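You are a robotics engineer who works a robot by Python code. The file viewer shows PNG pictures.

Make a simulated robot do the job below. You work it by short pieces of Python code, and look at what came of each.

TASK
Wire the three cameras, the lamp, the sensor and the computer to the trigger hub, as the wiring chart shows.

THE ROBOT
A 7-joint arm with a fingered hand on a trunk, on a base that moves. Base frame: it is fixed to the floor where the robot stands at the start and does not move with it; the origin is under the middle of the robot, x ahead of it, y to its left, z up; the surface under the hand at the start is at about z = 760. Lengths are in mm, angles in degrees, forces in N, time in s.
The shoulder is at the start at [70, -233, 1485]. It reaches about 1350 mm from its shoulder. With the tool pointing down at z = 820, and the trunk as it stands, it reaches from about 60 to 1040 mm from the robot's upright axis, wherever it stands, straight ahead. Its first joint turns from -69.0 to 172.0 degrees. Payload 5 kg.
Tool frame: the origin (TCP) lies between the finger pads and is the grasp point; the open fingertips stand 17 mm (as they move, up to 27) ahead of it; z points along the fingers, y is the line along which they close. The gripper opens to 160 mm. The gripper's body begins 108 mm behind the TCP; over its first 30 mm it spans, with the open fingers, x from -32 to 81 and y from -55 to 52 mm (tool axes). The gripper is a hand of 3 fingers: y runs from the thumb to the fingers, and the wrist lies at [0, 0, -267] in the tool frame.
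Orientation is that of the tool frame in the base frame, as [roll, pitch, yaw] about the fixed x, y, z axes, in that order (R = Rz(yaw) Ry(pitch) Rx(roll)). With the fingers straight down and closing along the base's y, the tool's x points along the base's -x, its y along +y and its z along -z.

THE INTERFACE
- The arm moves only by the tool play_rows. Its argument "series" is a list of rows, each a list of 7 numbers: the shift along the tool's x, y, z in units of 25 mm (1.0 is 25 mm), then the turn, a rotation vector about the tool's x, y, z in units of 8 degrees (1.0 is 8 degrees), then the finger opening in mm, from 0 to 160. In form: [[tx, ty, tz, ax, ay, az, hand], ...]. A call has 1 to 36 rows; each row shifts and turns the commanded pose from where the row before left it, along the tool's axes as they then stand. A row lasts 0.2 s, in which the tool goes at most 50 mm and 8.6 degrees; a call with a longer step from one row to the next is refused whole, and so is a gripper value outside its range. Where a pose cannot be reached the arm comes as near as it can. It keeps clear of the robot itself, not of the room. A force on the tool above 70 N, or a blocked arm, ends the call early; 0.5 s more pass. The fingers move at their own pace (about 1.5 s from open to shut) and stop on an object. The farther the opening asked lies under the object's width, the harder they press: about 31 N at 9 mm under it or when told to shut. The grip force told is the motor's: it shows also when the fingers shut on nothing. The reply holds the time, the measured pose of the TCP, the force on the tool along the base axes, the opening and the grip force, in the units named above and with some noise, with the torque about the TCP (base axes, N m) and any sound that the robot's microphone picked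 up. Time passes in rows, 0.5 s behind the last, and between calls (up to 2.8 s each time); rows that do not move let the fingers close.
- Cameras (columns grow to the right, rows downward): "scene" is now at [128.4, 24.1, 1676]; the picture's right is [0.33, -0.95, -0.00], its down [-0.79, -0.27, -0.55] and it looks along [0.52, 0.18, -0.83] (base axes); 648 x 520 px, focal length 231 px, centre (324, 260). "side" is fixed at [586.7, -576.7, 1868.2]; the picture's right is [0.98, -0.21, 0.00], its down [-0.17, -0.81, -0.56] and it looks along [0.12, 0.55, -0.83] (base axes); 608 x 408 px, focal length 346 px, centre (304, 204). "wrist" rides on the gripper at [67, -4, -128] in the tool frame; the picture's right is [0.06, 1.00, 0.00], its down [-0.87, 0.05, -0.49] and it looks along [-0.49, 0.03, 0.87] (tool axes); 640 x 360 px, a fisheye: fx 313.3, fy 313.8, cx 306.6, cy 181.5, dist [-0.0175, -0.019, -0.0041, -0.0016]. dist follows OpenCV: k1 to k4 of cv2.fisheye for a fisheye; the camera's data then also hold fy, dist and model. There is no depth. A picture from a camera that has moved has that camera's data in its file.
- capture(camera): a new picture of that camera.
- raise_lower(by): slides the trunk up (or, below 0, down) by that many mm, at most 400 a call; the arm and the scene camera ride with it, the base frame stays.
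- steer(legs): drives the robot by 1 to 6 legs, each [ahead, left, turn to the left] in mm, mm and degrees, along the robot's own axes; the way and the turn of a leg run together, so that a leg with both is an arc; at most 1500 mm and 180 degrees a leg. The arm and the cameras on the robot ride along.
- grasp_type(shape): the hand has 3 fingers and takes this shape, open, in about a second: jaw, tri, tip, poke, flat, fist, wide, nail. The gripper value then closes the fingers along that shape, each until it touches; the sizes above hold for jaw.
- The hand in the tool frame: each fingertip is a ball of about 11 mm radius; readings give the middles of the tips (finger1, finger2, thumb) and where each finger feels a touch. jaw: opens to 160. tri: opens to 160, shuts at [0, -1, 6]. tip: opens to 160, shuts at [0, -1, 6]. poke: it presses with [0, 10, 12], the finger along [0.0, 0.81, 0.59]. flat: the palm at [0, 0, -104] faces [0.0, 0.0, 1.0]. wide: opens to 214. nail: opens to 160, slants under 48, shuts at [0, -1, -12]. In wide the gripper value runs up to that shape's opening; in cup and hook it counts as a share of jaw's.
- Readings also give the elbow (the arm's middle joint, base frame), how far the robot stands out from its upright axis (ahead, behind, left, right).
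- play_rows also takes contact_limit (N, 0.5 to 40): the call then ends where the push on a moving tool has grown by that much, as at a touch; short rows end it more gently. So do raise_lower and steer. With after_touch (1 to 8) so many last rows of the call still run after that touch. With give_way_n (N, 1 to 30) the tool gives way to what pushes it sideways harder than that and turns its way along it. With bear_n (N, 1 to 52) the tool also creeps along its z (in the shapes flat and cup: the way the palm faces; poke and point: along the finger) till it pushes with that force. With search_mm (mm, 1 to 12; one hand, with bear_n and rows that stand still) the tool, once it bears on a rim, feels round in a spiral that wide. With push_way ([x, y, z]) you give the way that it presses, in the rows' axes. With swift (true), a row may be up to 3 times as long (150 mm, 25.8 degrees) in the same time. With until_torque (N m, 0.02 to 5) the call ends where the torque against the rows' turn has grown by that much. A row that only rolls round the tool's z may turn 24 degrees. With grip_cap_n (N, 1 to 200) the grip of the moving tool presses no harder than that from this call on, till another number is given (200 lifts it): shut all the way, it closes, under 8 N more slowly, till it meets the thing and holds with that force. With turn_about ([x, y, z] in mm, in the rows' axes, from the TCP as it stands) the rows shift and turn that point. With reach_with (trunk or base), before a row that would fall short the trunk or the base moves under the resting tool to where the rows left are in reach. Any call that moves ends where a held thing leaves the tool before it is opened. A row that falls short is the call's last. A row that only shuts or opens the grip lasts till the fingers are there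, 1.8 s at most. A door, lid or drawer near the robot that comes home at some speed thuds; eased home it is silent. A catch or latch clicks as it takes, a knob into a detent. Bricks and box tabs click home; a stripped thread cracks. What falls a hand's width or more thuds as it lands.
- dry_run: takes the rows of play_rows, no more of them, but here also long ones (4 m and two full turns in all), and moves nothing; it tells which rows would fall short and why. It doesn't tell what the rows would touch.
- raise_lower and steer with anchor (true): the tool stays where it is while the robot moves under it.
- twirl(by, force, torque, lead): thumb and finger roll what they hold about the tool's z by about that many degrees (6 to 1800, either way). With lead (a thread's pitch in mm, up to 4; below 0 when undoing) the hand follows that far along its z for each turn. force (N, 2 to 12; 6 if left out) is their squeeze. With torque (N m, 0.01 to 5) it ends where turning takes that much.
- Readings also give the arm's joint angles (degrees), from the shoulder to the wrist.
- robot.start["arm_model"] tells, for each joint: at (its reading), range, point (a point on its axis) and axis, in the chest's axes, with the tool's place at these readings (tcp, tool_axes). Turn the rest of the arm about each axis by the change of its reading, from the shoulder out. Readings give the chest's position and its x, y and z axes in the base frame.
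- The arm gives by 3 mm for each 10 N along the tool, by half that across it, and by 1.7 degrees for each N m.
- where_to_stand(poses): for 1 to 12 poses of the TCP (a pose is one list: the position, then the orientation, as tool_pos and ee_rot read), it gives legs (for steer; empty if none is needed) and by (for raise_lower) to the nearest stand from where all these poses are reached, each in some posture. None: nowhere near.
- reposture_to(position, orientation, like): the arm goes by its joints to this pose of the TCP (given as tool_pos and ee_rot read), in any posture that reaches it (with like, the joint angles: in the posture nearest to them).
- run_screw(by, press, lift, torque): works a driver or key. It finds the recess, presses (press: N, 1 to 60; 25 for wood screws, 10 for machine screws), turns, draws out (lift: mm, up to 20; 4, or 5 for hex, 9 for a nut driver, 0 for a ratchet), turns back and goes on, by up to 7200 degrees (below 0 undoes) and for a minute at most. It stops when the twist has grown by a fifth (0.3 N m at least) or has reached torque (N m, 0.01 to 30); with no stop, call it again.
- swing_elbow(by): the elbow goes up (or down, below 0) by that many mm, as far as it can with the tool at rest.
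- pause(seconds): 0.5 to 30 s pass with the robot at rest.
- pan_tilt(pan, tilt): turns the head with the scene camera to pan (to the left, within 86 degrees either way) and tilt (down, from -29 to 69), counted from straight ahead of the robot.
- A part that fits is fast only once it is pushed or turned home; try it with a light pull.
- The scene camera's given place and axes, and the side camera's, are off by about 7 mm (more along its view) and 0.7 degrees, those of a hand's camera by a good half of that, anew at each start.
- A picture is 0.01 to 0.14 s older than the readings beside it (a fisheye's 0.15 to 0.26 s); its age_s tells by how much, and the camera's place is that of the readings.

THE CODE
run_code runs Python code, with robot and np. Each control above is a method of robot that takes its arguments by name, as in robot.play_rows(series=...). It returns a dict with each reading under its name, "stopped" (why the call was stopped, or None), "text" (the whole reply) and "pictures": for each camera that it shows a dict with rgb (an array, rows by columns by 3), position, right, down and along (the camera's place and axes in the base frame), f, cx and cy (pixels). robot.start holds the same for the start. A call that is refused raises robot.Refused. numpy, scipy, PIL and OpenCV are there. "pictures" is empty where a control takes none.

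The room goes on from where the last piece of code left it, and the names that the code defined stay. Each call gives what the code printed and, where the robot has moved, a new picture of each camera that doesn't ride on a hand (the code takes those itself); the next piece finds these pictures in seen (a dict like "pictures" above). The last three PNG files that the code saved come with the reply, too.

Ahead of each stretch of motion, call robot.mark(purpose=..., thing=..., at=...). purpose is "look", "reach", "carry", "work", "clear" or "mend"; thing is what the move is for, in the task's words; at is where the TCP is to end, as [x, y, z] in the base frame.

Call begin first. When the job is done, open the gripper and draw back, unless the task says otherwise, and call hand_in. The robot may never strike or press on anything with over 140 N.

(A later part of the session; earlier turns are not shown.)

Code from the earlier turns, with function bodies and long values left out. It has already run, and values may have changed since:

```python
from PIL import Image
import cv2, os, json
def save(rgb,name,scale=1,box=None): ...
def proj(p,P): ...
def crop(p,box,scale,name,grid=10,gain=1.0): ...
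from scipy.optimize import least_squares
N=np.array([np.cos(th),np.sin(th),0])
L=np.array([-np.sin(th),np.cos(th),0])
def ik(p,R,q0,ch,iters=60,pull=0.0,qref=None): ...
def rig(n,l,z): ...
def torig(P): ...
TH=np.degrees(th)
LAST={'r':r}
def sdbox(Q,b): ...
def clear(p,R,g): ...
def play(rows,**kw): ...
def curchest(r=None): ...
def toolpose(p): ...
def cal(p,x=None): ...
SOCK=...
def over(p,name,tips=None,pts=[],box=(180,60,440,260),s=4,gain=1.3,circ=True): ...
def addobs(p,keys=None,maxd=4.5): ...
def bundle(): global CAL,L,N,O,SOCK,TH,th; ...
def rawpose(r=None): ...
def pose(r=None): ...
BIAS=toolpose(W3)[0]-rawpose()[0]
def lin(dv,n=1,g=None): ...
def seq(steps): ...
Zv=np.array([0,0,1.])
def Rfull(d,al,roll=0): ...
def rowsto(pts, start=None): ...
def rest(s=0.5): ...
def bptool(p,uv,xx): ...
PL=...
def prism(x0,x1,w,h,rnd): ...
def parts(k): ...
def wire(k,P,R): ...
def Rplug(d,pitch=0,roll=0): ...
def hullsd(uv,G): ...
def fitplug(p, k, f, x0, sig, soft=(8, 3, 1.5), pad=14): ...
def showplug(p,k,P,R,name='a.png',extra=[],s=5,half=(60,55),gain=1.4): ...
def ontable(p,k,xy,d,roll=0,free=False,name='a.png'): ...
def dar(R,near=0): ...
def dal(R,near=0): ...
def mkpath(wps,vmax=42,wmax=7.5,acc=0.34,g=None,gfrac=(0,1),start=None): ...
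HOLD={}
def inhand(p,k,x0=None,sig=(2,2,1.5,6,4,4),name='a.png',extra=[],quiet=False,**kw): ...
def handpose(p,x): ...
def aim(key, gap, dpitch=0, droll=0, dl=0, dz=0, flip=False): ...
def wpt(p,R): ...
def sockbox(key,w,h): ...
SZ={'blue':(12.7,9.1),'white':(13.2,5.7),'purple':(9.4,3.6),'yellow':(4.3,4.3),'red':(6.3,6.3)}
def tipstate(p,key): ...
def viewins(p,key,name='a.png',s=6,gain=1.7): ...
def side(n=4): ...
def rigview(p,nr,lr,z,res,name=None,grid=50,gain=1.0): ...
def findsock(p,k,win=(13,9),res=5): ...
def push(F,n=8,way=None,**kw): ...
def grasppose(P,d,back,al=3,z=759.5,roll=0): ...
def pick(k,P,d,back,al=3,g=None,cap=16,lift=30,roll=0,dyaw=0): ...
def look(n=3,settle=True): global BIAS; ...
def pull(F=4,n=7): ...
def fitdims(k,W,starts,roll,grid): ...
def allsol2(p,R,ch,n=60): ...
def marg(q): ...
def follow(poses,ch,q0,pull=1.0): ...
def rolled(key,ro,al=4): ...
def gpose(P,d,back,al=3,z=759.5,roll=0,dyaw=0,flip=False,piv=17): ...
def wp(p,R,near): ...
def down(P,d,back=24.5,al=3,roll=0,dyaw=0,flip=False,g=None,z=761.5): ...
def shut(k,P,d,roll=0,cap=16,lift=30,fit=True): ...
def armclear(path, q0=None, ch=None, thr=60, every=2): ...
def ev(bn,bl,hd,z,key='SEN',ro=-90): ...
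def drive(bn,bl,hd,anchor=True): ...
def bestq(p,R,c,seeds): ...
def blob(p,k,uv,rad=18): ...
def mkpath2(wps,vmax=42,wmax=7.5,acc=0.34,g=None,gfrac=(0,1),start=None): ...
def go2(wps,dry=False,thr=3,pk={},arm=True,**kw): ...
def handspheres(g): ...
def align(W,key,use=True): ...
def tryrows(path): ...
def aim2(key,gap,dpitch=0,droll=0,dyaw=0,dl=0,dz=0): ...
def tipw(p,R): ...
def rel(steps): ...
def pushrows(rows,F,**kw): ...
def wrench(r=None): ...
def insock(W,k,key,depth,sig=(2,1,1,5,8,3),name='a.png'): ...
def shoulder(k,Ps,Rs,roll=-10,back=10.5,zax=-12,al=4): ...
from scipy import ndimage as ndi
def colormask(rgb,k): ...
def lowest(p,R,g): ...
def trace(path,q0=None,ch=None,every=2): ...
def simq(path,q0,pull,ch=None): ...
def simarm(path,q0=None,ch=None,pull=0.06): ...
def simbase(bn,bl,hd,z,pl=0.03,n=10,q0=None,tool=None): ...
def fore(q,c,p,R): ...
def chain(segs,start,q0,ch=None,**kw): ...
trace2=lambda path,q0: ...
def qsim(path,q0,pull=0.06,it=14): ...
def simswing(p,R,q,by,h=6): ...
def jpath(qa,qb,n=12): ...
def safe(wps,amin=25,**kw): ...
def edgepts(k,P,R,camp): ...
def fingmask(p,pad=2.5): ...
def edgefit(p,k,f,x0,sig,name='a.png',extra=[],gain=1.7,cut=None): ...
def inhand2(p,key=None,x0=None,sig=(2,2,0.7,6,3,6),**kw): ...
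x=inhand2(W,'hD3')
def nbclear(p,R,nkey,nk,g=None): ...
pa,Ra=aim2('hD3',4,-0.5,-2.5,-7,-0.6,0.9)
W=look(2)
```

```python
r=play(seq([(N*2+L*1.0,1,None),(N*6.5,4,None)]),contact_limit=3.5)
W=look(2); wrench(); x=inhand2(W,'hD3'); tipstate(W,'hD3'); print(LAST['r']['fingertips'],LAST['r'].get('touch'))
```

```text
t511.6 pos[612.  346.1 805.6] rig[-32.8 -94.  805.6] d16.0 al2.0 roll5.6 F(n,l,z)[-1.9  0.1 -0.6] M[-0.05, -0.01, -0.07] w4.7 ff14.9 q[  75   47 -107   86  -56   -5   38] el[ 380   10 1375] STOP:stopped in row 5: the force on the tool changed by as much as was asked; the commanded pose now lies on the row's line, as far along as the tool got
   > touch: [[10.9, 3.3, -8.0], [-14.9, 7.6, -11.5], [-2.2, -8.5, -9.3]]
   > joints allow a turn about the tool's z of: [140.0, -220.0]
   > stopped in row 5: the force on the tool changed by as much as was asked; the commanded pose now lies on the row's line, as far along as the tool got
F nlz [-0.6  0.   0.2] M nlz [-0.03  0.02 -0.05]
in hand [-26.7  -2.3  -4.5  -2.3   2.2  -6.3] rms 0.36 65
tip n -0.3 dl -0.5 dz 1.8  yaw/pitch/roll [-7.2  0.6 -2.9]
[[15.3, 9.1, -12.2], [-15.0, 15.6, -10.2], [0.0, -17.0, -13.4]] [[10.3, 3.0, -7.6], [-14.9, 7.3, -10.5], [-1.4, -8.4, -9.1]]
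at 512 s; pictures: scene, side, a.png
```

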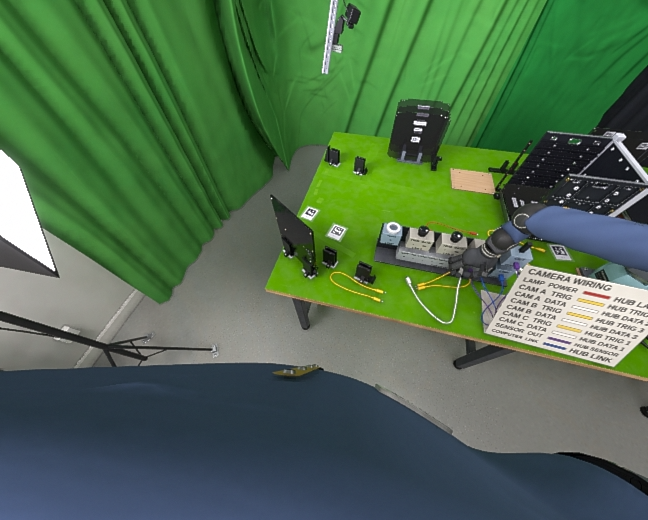

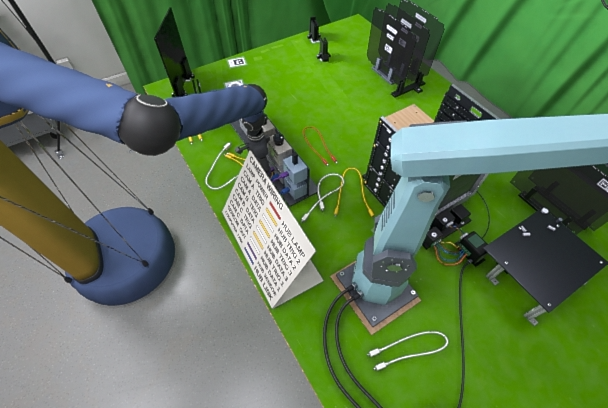

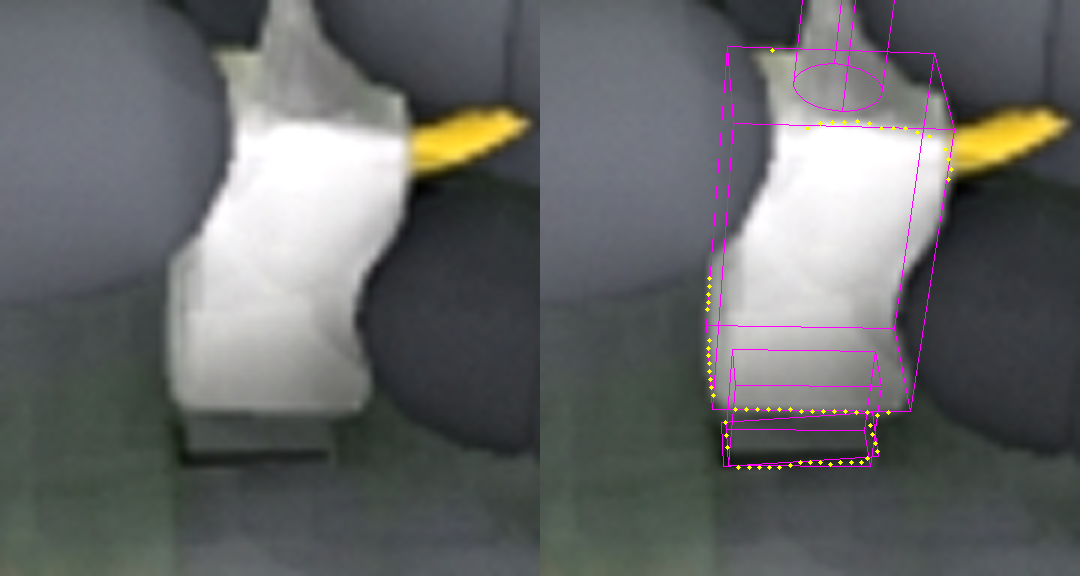

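```python
print(torig(rawpose()[0]).round(1),BIAS.round(1))
r=push(6,6,search_mm=1.5)
W=look(2,settle=False); wrench(); x=inhand2(W,'hD3',cut=0.5); HOLD['x']=x; tipstate(W,'hD3'); print(LAST['r']['fingertips'],LAST['r'].get('touch'))
```

```text
[-34.6 -92.7 805.8] [-0.6 -1.7  0.4]
t528.8 pos[612.7 346.5 809.1] rig[-32.  -93.9 809.1] d14.6 al2.5 roll5.3 F(n,l,z)[-7.2  1.1 -0.2] M[0.07, -0.03, -0.06] w3.1 ff15.1 q[  74   47 -105   86  -58   -7   39] el[ 382    7 1368] 
   > mean force: [-3.47, -0.94, 0.44]
   > touch: [[11.3, 1.7, -6.0], [-13.8, 7.4, -8.4], [-1.5, -8.9, -8.3]]
   > joints allow a turn about the tool's z of: [140.0, -220.0]
   > the tool went since the first touch: [3.3, 1.4, 4.0]
F nlz [-3.6  0.3  0.4] M nlz [ 0.06 -0.05 -0.06]
in hand [-29.   -2.2  -4.8  -1.4  -6.3  -8.2] rms 0.59 43
tip n 6.7 dl -0.8 dz 6.2  yaw/pitch/roll [-7.8 -8.8 -3. ]
[[15.3, 9.1, -12.2], [-15.2, 13.7, -10.7], [-0.3, -17.8, -11.5]] [[11.3, 1.7, -6.0], [-13.8, 7.4, -8.4], [-1.5, -8.9, -8.3]]
at 531 s; pictures: scene, side, a.png
```

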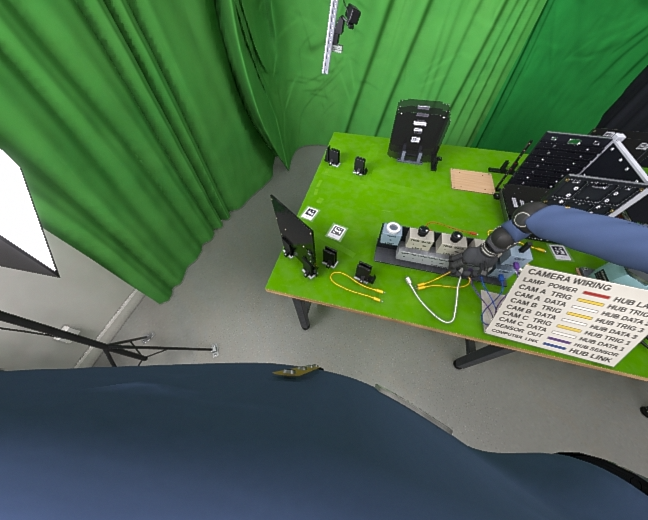

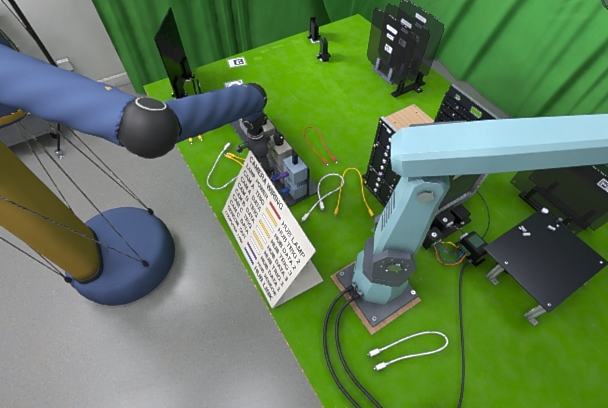

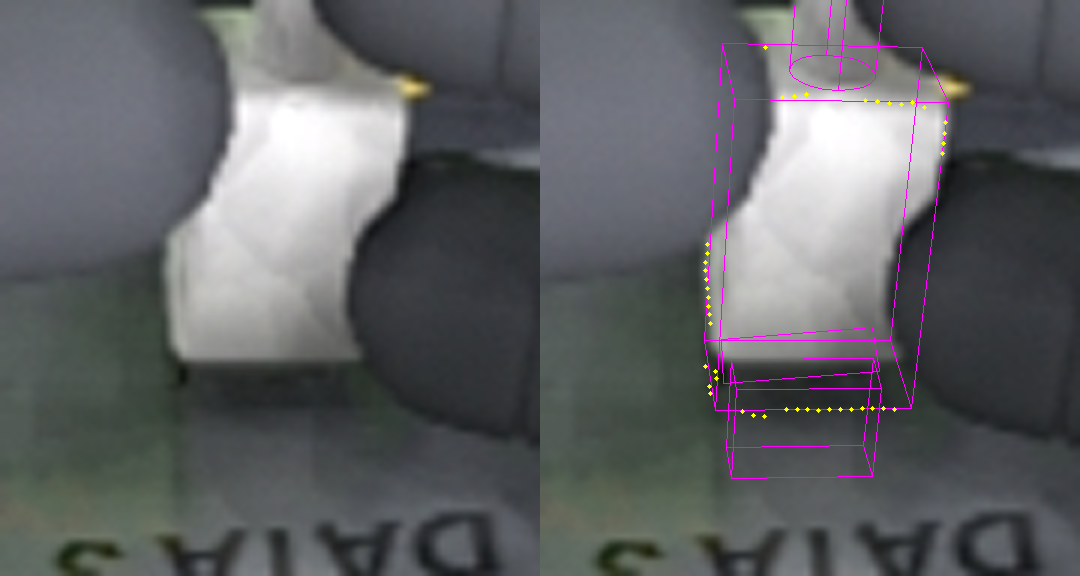

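```python
crop(W,(260,165,340,265),10,'b.png',grid=10,gain=3.0)
x=inhand2(W,'hD3',x0=[-24.5,-2,-1,-2,4,-6],sig=(3,2,2,6,6,6),cut=0.5); HOLD['x']=x; tipstate(W,'hD3')
```

```text
in hand [-25.3  -2.5  -1.5  -2.2   7.9  -5.3] rms 0.32 42
tip n 3.3 dl -0.4 dz 0.5  yaw/pitch/roll [-7.3  5.5 -0.1]
at 531 s; pictures: b.png, a.png
```

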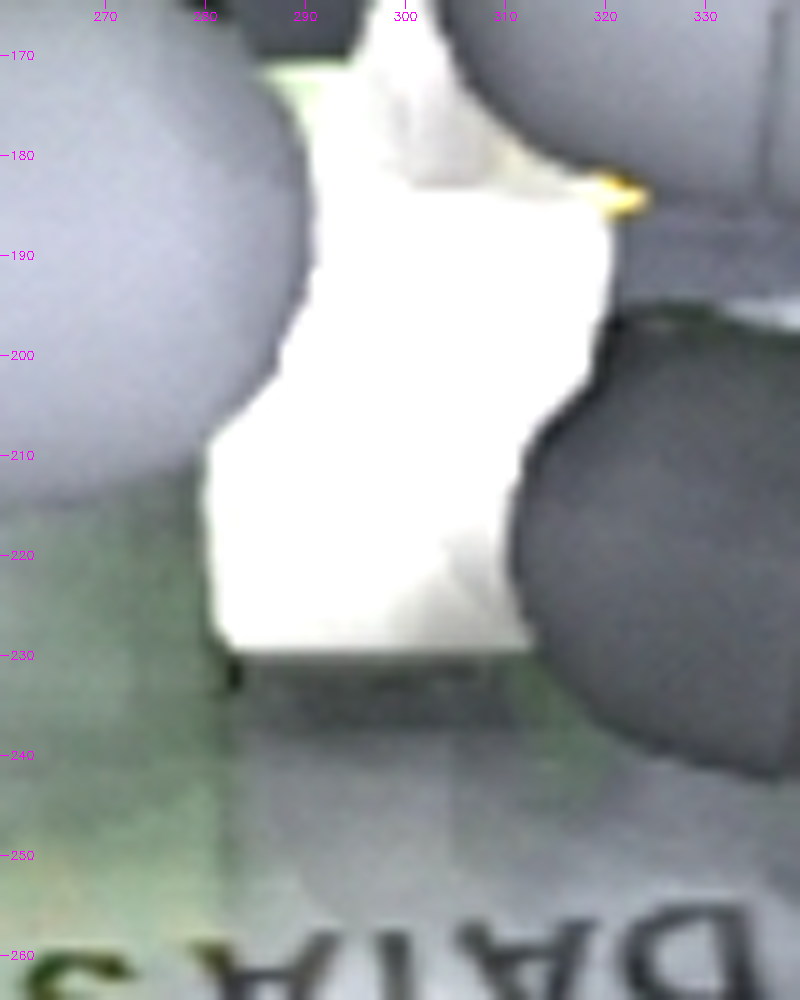

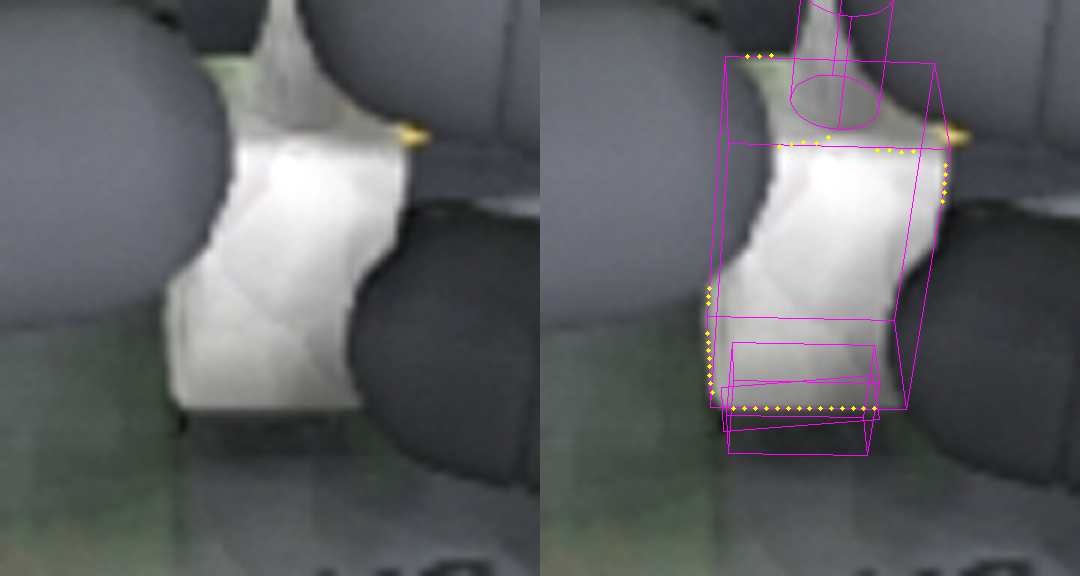

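```python
r=pushrows(rel([(-Zv*0.5,(-2,2,6),4),(0*Zv,(0,0,0),2)]),5)
W=look(1,settle=False); wrench(); x=inhand2(W,'hD3',sig=(3,2,2,6,6,6),cut=0.5); HOLD['x']=x; tipstate(W,'hD3'); print(LAST['r']['fingertips'],LAST['r'].get('touch'))
```

```text
t531.9 pos[614.3 343.9 806.4] rig[-31.4 -97.  806.4] d20.6 al4.8 roll3.2 F(n,l,z)[-6.3  2.1  2.6] M[0.04, -0.05, -0.08] w3.2 ff15.4 q[  75   48 -106   88  -56  -10   34] el[ 379    2 1372] 
   > mean force: [-5.93, -0.26, 1.52]
   > touch: [[11.2, 2.0, -5.6], [-13.7, 7.3, -8.0], [-2.5, -11.9, -7.7]]
   > joints allow a turn about the tool's z of: [150.0, -220.0]
F nlz [-5.7  1.8  1.5] M nlz [ 0.02 -0.06 -0.08]
in hand [-25.4  -3.1  -2.   -4.1   7.3  -2.8] rms 0.35 41
tip n 3.5 dl -0.7 dz 0.2  yaw/pitch/roll [-3.4  2.6  0.6]
[[15.3, 9.1, -12.2], [-15.2, 13.7, -10.7], [-0.3, -17.8, -11.5]] [[11.2, 2.0, -5.6], [-13.7, 7.3, -8.0], [-2.5, -11.9, -7.7]]
at 532 s; pictures: scene, side, a.png
```

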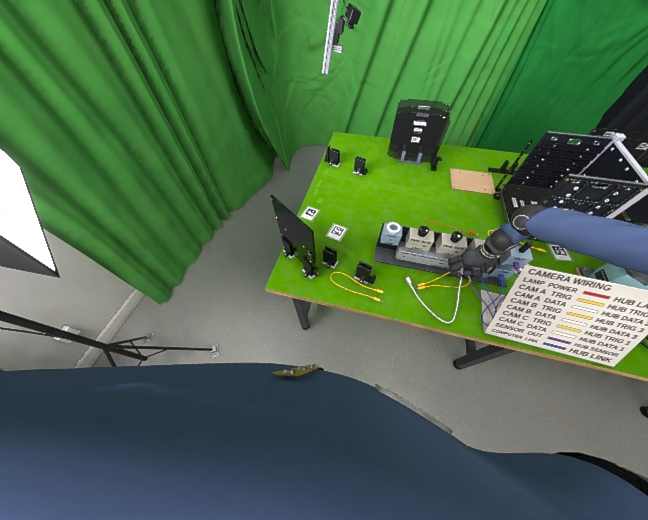

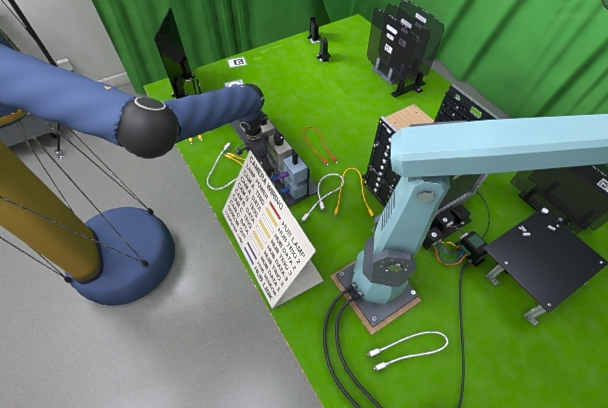

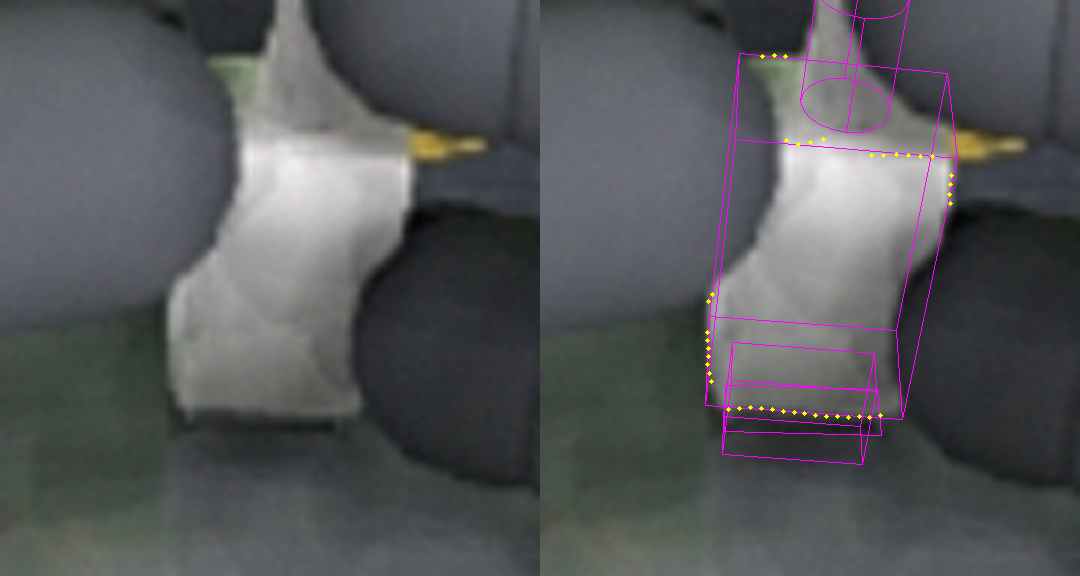

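```python
r=play(lin(-N*1.6,1)+lin([0,0,0],1,17),grip_cap_n=7)
p,R=pose(); l,z=SOCK['hD3']
Ps=rig(-6,l-0.5,z+0.3); Rs=Rplug(TH,-3,0); ps,Rsh=shoulder('white',Ps,Rs); print(torig(ps).round(1))
r=play(rowsto([(p+(ps-p)*0.5-N*1,Rfull(TH,4,-4),20,2),(ps-N*2,Rsh,21,2)]))
W=look(2); wrench()
def insock2(W,k,key,x0,sig=(2,1,1,5,8,3),name='a.png',off=(0.8,-0.5,0)):
    l,z=SOCK[key]
    def f(x):
        R=Rplug(TH+x[3],x[4],x[5]); return rig(off[0],l+off[1]+x[1],z+off[2]+x[2])-R[:,0]*(PL[k]['tl']-x[0]),R
    x,e,n=edgefit(W,k,f,x0,sig,name,[sockbox(key,*SZ[k])],cut=0.5); print('in socket depth,dl,dz,yaw,pitch,roll',x.round(1),round(e,2),n); P,R=f(x); t,Rt=cal(W)['tool']; print('front in tool',(Rt.T@(P-t)).round(1),'rear',(Rt.T@(P-R[:,0]*PL[k]['L']-t)).round(1)); return x,P,R
xs,Ps,Rs=insock2(W,'white','hD3',[3,0,0,0,-5,0]); save(np.clip(W['rgb']*1.3,0,255),'b.png',2)
```

```text
t533.2 pos[616.5 344.8 807.7] rig[-29.  -96.9 807.7] d20.6 al4.8 roll3.1 F(n,l,z)[-0.7 -1.   0.2] M[-0.04, 0.0, -0.03] w17.5 ff0.1 q[  75   48 -106   88  -56  -10   34] el[ 380    5 1369] 
   > touch: [-, -, [-1.7, -34.1, -4.8]]
   > joints allow a turn about the tool's z of: [150.0, -220.0]
[ -42.9 -101.3  795.9]
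t534.4 pos[603.2 334.1 794.9] rig[ -45.2 -102.4  794.9] d20.1 al4.0 roll-9.7 F(n,l,z)[0.1 1.1 0.5] M[0.02, 0.0, 0.01] w20.3 ff0.0 q[  75   43 -109   89  -64  -20   41] el[ 400   44 1368] 
   > joints allow a turn about the tool's z of: [140.0, -220.0]
F nlz [ 0.4 -0.1 -0.3] M nlz [-0.04  0.    0.01]
in socket depth,dl,dz,yaw,pitch,roll [ 5.4  2.6 -0.1  7.6 -4.5  0.8] 0.68 62
front in tool [-45.8   0.7  -9.8] rear [-18.7  -2.3  -9. ]
at 535 s; pictures: scene, side, a.png, b.png
```

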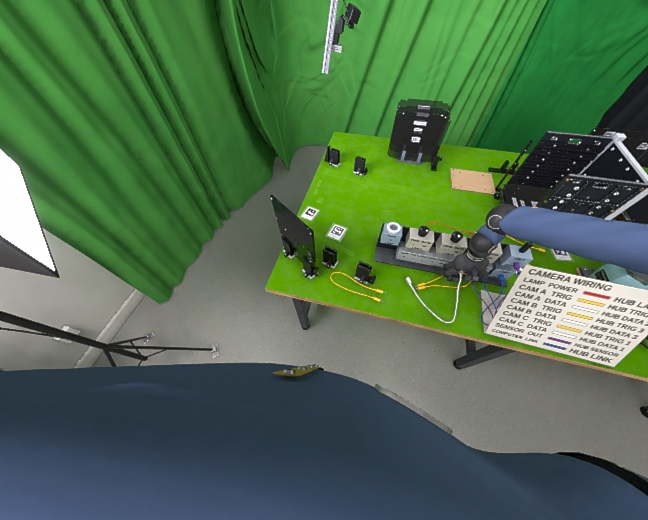

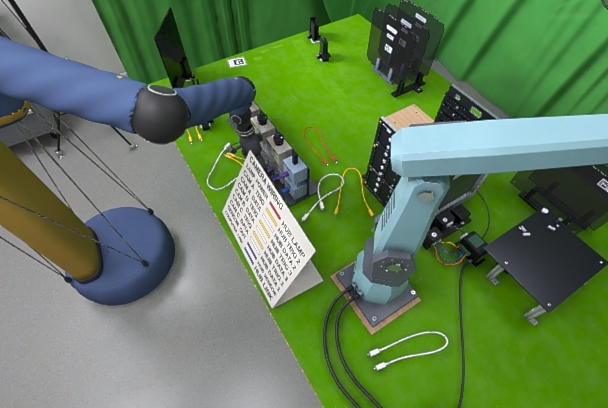

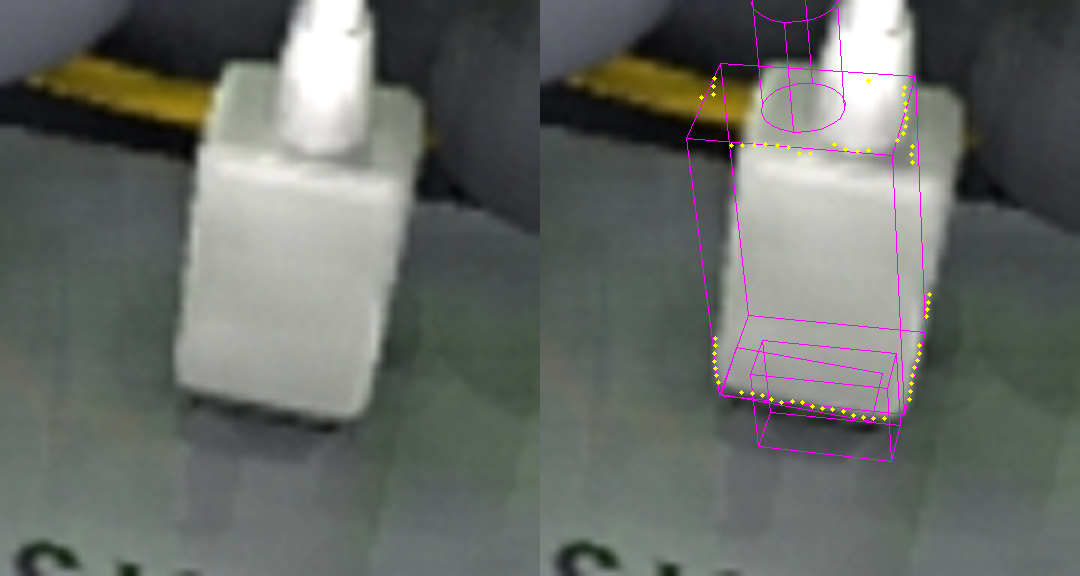

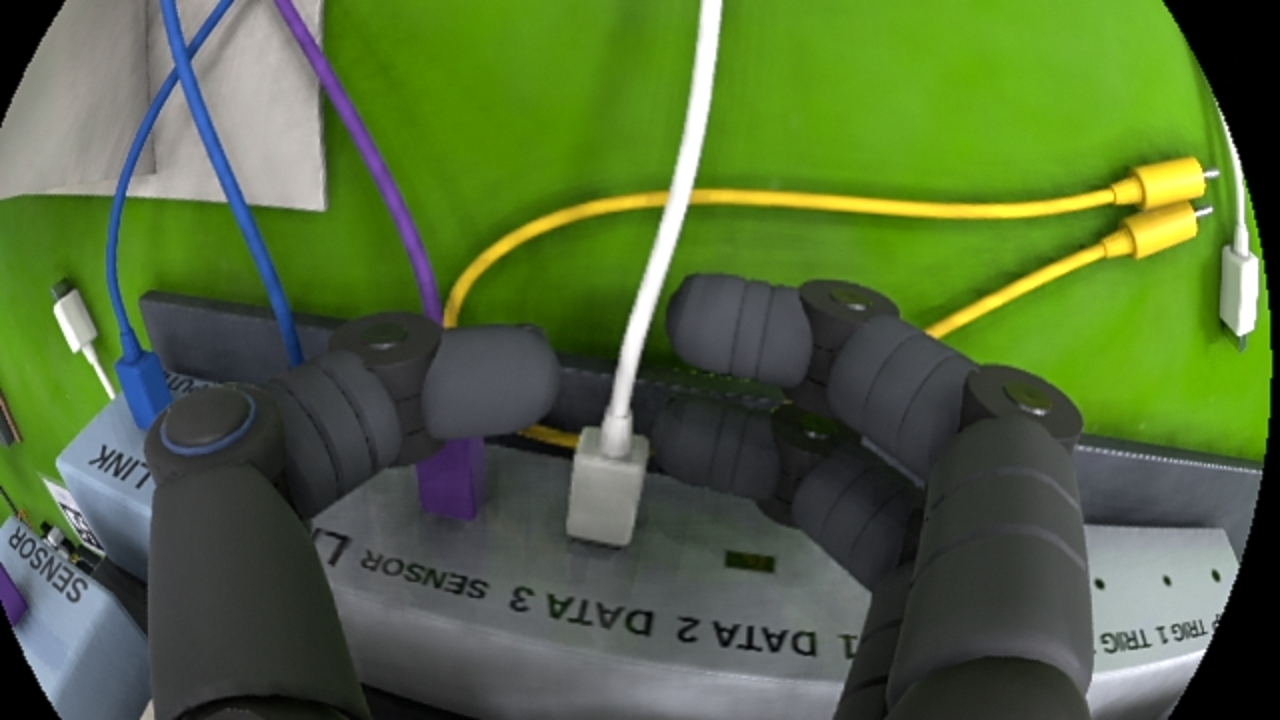

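```python
def insock3(W,k,key,depth=4,off=(0.8,-0.5,0),name='a.png'):
    l,z=SOCK[key]; out=[]
    def f(x):
        R=Rplug(TH+x[3],x[4],x[5]); return rig(off[0],l+off[1]+x[1],z+off[2]+x[2])-R[:,0]*(PL[k]['tl']-x[0]),R
    for dl in(-2,0,2):
        for ya in(-4,0,4):
            for pi in(-6,0):
                x0=[depth,dl,0,ya,pi,0]; x,e,n=edgefit(W,k,f,x0,(2,2,0.7,5,6,3),None,cut=0.5); out.append((e-0.004*n,x0))
    x0=min(out,key=lambda t:t[0])[1]; x,e,n=edgefit(W,k,f,x0,(2,2,0.7,5,6,3),name,[sockbox(key,*SZ[k])],cut=0.5)
    print('in socket depth,dl,dz,yaw,pitch,roll',x.round(1),round(e,2),n); P,R=f(x); t,Rt=cal(W)['tool']; print('front in tool',(Rt.T@(P-t)).round(1),'rear',(Rt.T@(P-R[:,0]*PL[k]['L']-t)).round(1)); return x,P,R
xs,Ps,Rs=insock3(W,'white','hD3',5); ps,Rsh=shoulder('white',Ps,Rs); print(torig(ps).round(1),torig(pose()[0]).round(1))
```

```text
in socket depth,dl,dz,yaw,pitch,roll [ 3.3  1.7  1.4 -2.6 -1.8  0.2] 0.32 113
front in tool [-43.8   0.3 -11.5] rear [-16.5   1.9 -12.8]
[-41.8 -98.1 797.4] [ -47.7 -101.1  796.7]
at 535 s; pictures: a.png
```

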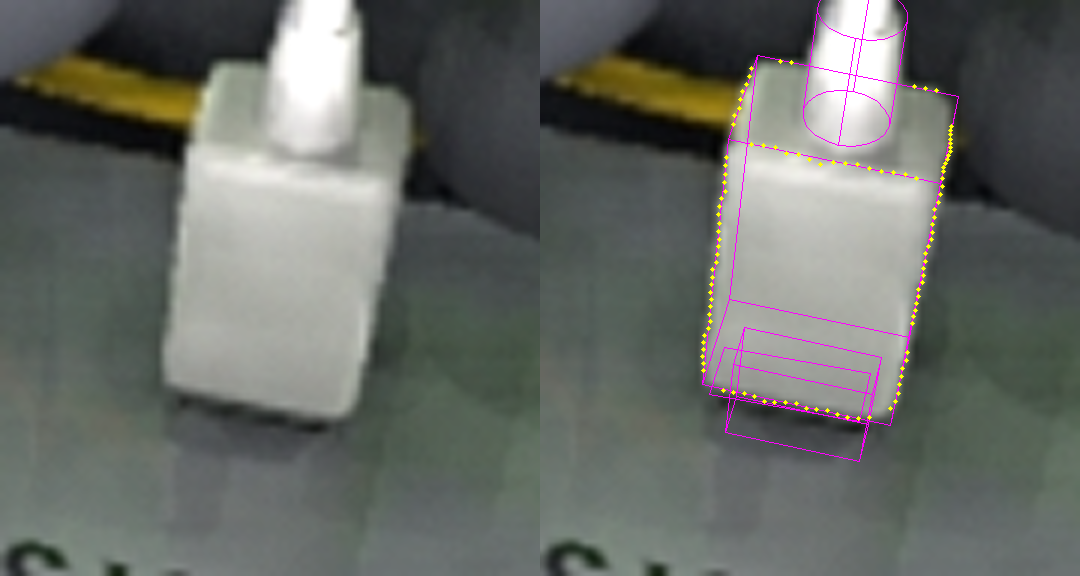

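```python
r=play(rowsto([(ps,Rsh,19,2)])+lin([0,0,0],1,0),grip_cap_n=4)
p0=pose()[0]; r=pushrows(lin(Zv*1.2,2)+lin([0,0,0],8),18,grip_cap_n=7); print('advance',((pose()[0]-p0)@N).round(1)); wrench(); print(r['text'].split('\n')[-1])
W=look(1,settle=False); save(np.clip(W['rgb']*1.5,0,255),'b.png',5,(200,150,400,300)); xs,Ps,Rs=insock3(W,'white','hD3',8)
```

```text
t536.6 pos[604.3 337.6 797.4] rig[-42.9 -99.5 797.4] d19.8 al4.0 roll-10.2 F(n,l,z)[-0.4  0.3  0.1] M[0.0, -0.01, -0.03] w4.7 ff3.7 q[  75   42 -109   88  -65  -20   42] el[ 399   55 1366] 
   > touch: [-, -, [-3.6, -8.4, -12.8]]
   > joints allow a turn about the tool's z of: [140.0, -220.0]
t539.0 pos[611.4 341.  797.6] rig[-35.  -98.7 797.6] d19.7 al4.1 roll-10.2 F(n,l,z)[-18.8  -1.3   0.5] M[0.1, -0.28, -0.13] w2.9 ff7.1 q[  75   42 -109   87  -65  -20   42] el[ 406   60 1364] 
   > mean force: [-12.26, -5.71, 0.22]
   > touch: [-, [-15.5, 5.8, -11.1], [-7.0, -11.2, -12.8]]
   > joints allow a turn about the tool's z of: [140.0, -220.0]
   > heard: snap
advance 7.8
F nlz [-13.5  -1.2   0.2] M nlz [-0.   -0.3  -0.13]
heard: snap
in socket depth,dl,dz,yaw,pitch,roll [10.   0.5  0.   1.5 -5.1 -2. ] 0.31 59
front in tool [-35.8  -1.8 -10.9] rear [ -8.5  -2.4 -10.4]
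at 539 s; pictures: scene, side, b.png, a.png
```

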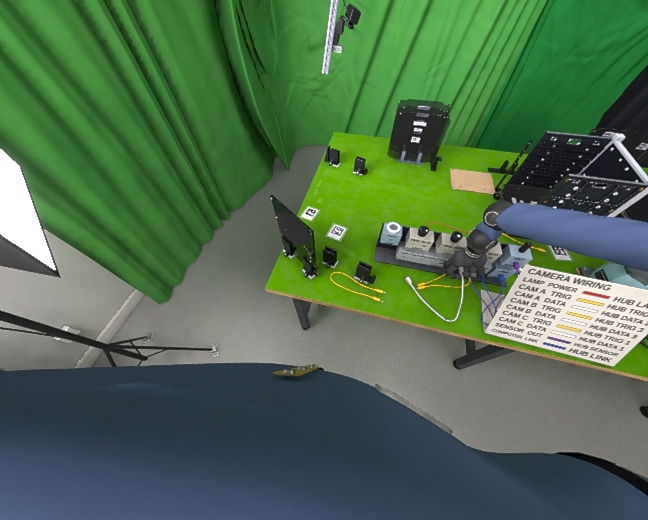

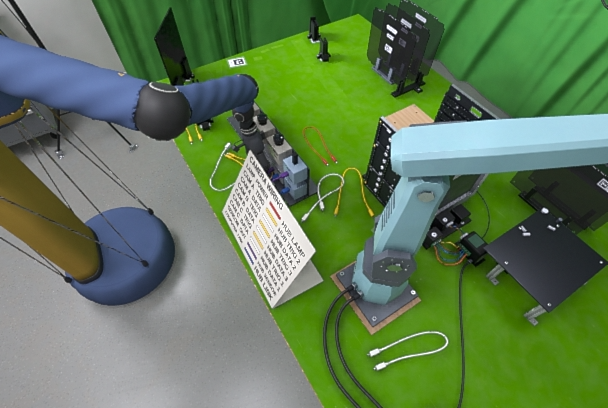

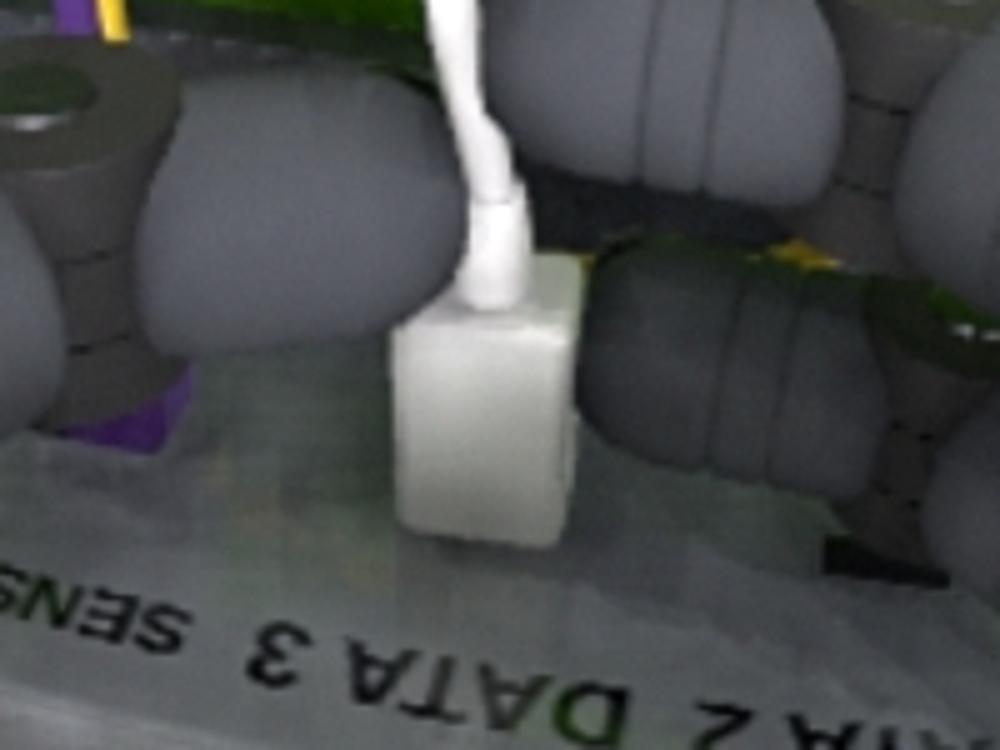

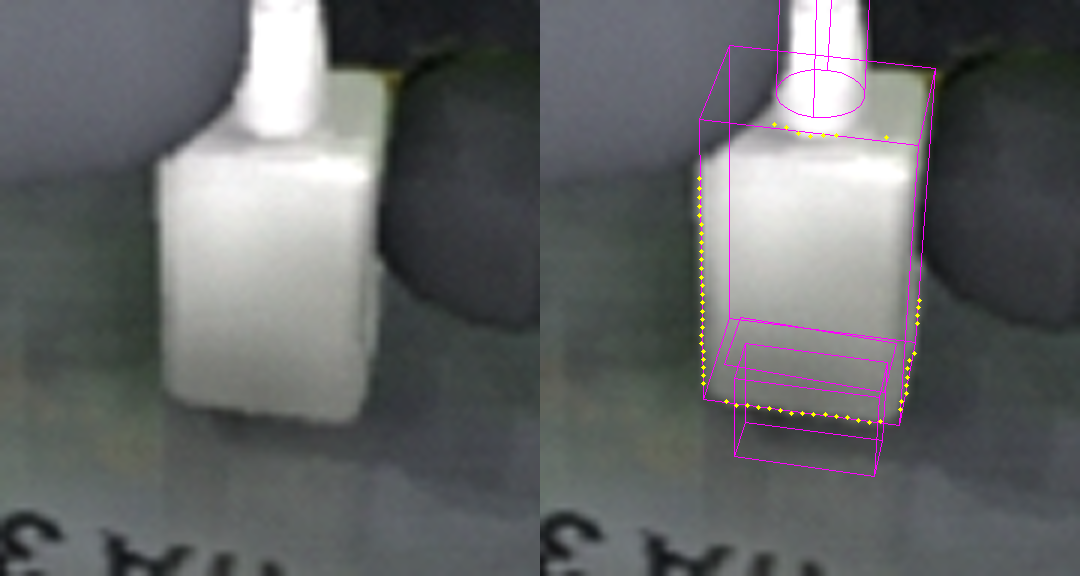

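```python
r=pull(3.2,7); wrench(); W1=look(1,settle=False); xs,Ps,Rs=insock3(W1,'white','hD3',9)
robot.mark(purpose='clear',thing='white plug in hub DATA 3',at=[float(v) for v in pose()[0]-N*25+Zv*45])
r=play(lin(N*1.0,1,20)+seq([(-N*10+Zv*2,1,22)])[0:1],grip_cap_n=7)
W=look(3); xs,Ps,Rs=insock3(W,'white','hD3',9,name='b.png'); crop(W,(0,110,90,230),8,'c.png',gain=1.3)
```

```text
t540.8 pos[609.1 340.3 798.5] rig[-37.5 -98.6 798.5] d19.8 al3.9 roll-10.1 F(n,l,z)[ 3.5  1.6 -0.5] M[0.0, 0.01, 0.02] w1.3 ff6.9 q[  75   42 -108   88  -65  -20   42] el[ 402   56 1364] 
   > mean force: [1.77, 0.83, -0.56]
   > touch: [-, [-14.9, 4.8, -10.9], [-0.6, -5.8, -12.6]]
   > joints allow a turn about the tool's z of: [140.0, -220.0]
F nlz [ 1.9  0.2 -0.6] M nlz [0.   0.01 0.02]
in socket depth,dl,dz,yaw,pitch,roll [ 9.5  0.8  0.1 -0.2 -4.3 -0.3] 0.23 69
front in tool [-39.2  -3.3  -8.7] rear [-11.9  -3.   -8.6]
t541.8 pos[600.  336.2 798.8] rig[-47.4 -99.3 798.8] d19.8 al3.9 roll-10.3 F(n,l,z)[ 0.8 -0.1  0.3] M[-0.03, -0.02, -0.01] w22.3 ff0.1 q[  75   43 -108   89  -65  -21   42] el[ 399   47 1368] 
   > joints allow a turn about the tool's z of: [140.0, -220.0]
in socket depth,dl,dz,yaw,pitch,roll [ 8.9 -0.6  0.3 -0.5 -1.  -2.5] 0.29 115
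front in tool [-49.5  -1.6  -6.9] rear [-22.2  -1.5  -8.3]
at 542 s; pictures: scene, side, a.png, b.png, c.png
```

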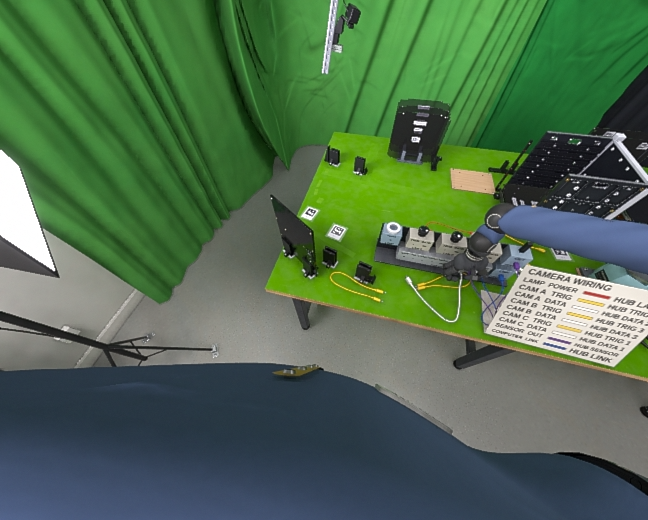

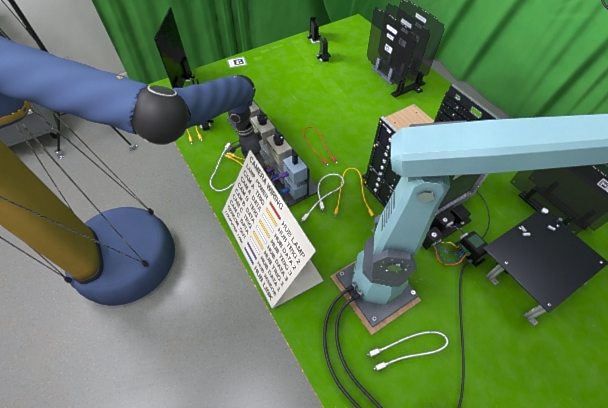

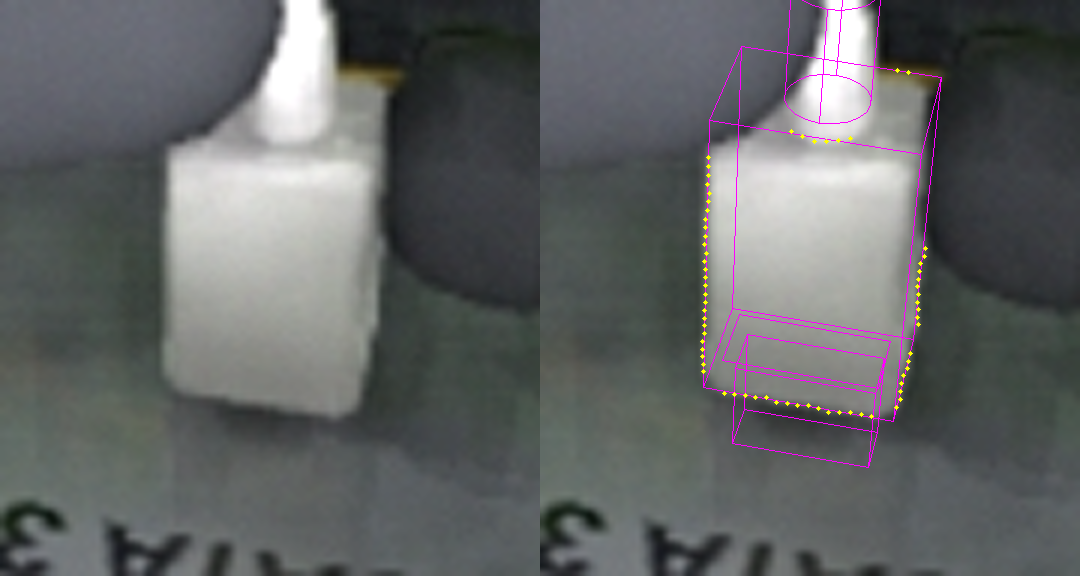

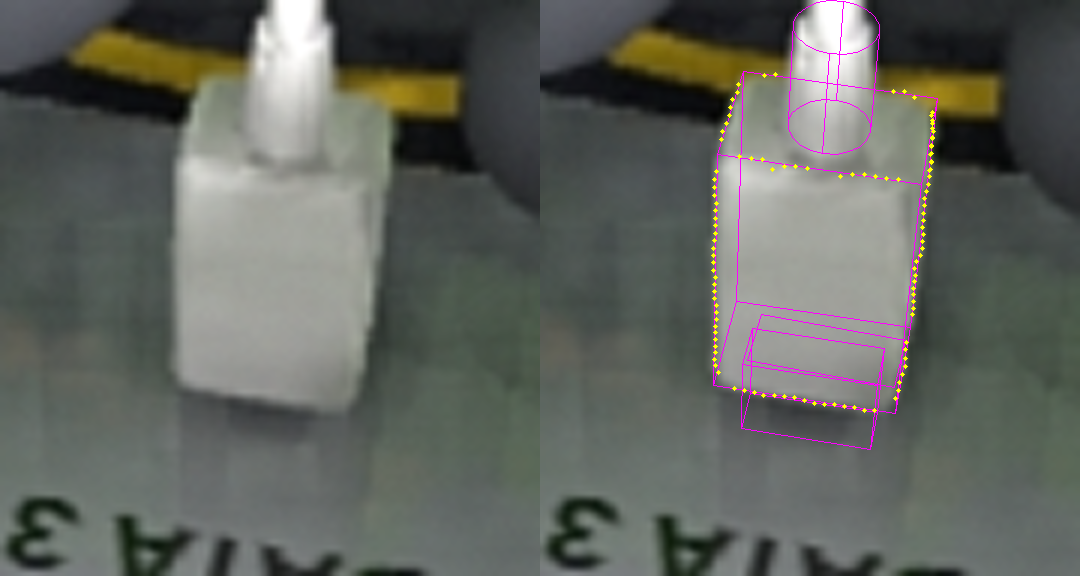

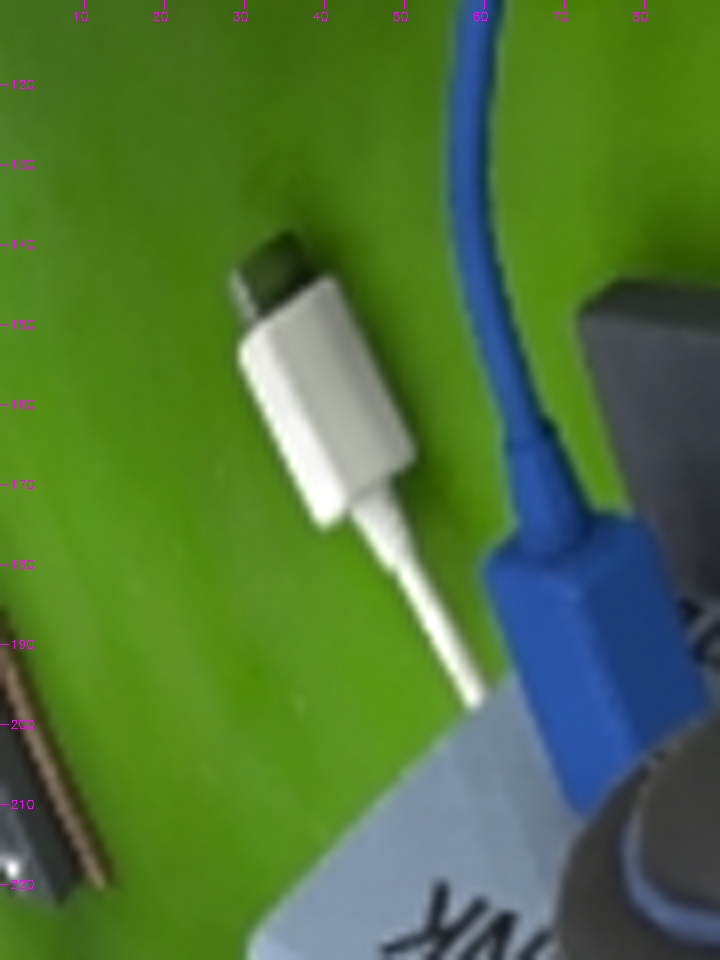

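```python
S=side(6); rigview(S,(-40,260),(-520,-220),767,3.6,'b.png',grid=20)
Pa,da=ontable(W,'white',rig(3,-376,0)[:2],-140,roll=90); print(torig(Pa))
for nm,P_,d_ in(('a',Pa,da),('b',rig(76,-376,767),-93)):
    for fl in(False,True):
        for dy in(-20,0,20):
            pg,Rg=gpose(P_,d_,25,3,762,0,dy,fl); c=clear(pg,Rg,24); k=min(c,key=c.get)
            o=None
            for s in([72,40,-115,50,-60,10,130],[72,40,-115,50,-60,10,-50],[72,40,-115,50,-60,10,40]):
                q,e,_=ik(pg,Rg,np.array(s,float),curchest(),60,0.06)
                if e<1: o=simarm([(pg,Rg)],q); break
            print(nm,fl,dy,k,round(c[k]),o)
```

```text
white mid [ 742.2   82.6 -142.3] front [731.4  74.2 767. ] rms 0.056
[ -13.70009998 -390.43925532  767.        ]
a False -20 rig 6 ('chart', 29, 0.0, array([ 61.,  41., -77.,  36., -72.,  -8., 170.]), array([-354., -291., 1279.]))
a False 0 rig 6 ('chart', 37, 0.0, array([ 66.,  42., -94.,  40., -67.,   2., 158.]), array([-348., -299., 1306.]))
a False 20 rig 10 ('chart', 36, 0.0, array([  69.,   43., -100.,   44.,  -64.,    4.,  142.]), array([-348., -306., 1321.]))
a True -20 block 3 ('chart', 50, 0.0, array([  79.,   40., -132.,   47.,  -48.,   24.,   18.]), array([-314., -289., 1375.]))
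a True 0 rig 4 ('chart', 50, 0.0, array([  80.,   40., -133.,   49.,  -48.,   23.,   -1.]), array([-313., -290., 1380.]))
a True 20 block 11 ('chart', 48, 0.0, array([  80.,   40., -133.,   51.,  -47.,   21.,  -20.]), array([-315., -294., 1385.]))
b False -20 rig -7 ('lens', 50, 0.0, array([  70.,   26., -116.,   17.,  -62.,   23.,  130.]), array([-260., -169., 1291.]))
b False 0 rig 3 ('lens', 50, 0.0, array([  71.,   30., -113.,   25.,  -61.,   17.,  113.]), array([-272., -203., 1306.]))
b False 20 rig -11 ('lens', 47, 0.0, array([  72.,   32., -115.,   32.,  -58.,   16.,   98.]), array([-282., -226., 1321.]))
b True -20 rig -15 ('lens', 54, 0.0, array([  76.,   29., -137.,   32.,  -48.,   32.,  -30.]), array([-261., -203., 1338.]))
b True 0 rig -2 ('chart', -15, 0.0, array([ 40.,  15.,  14.,  45.,  15., -86., 163.]), array([-365., -104., 1096.]))
b True 20 rig 10 ('chart', -18, 0.0, array([ 38.,  17.,  15.,  47.,  -6., -87., 163.]), array([-383., -117., 1085.]))
at 542 s; pictures: b.png, a.png
```

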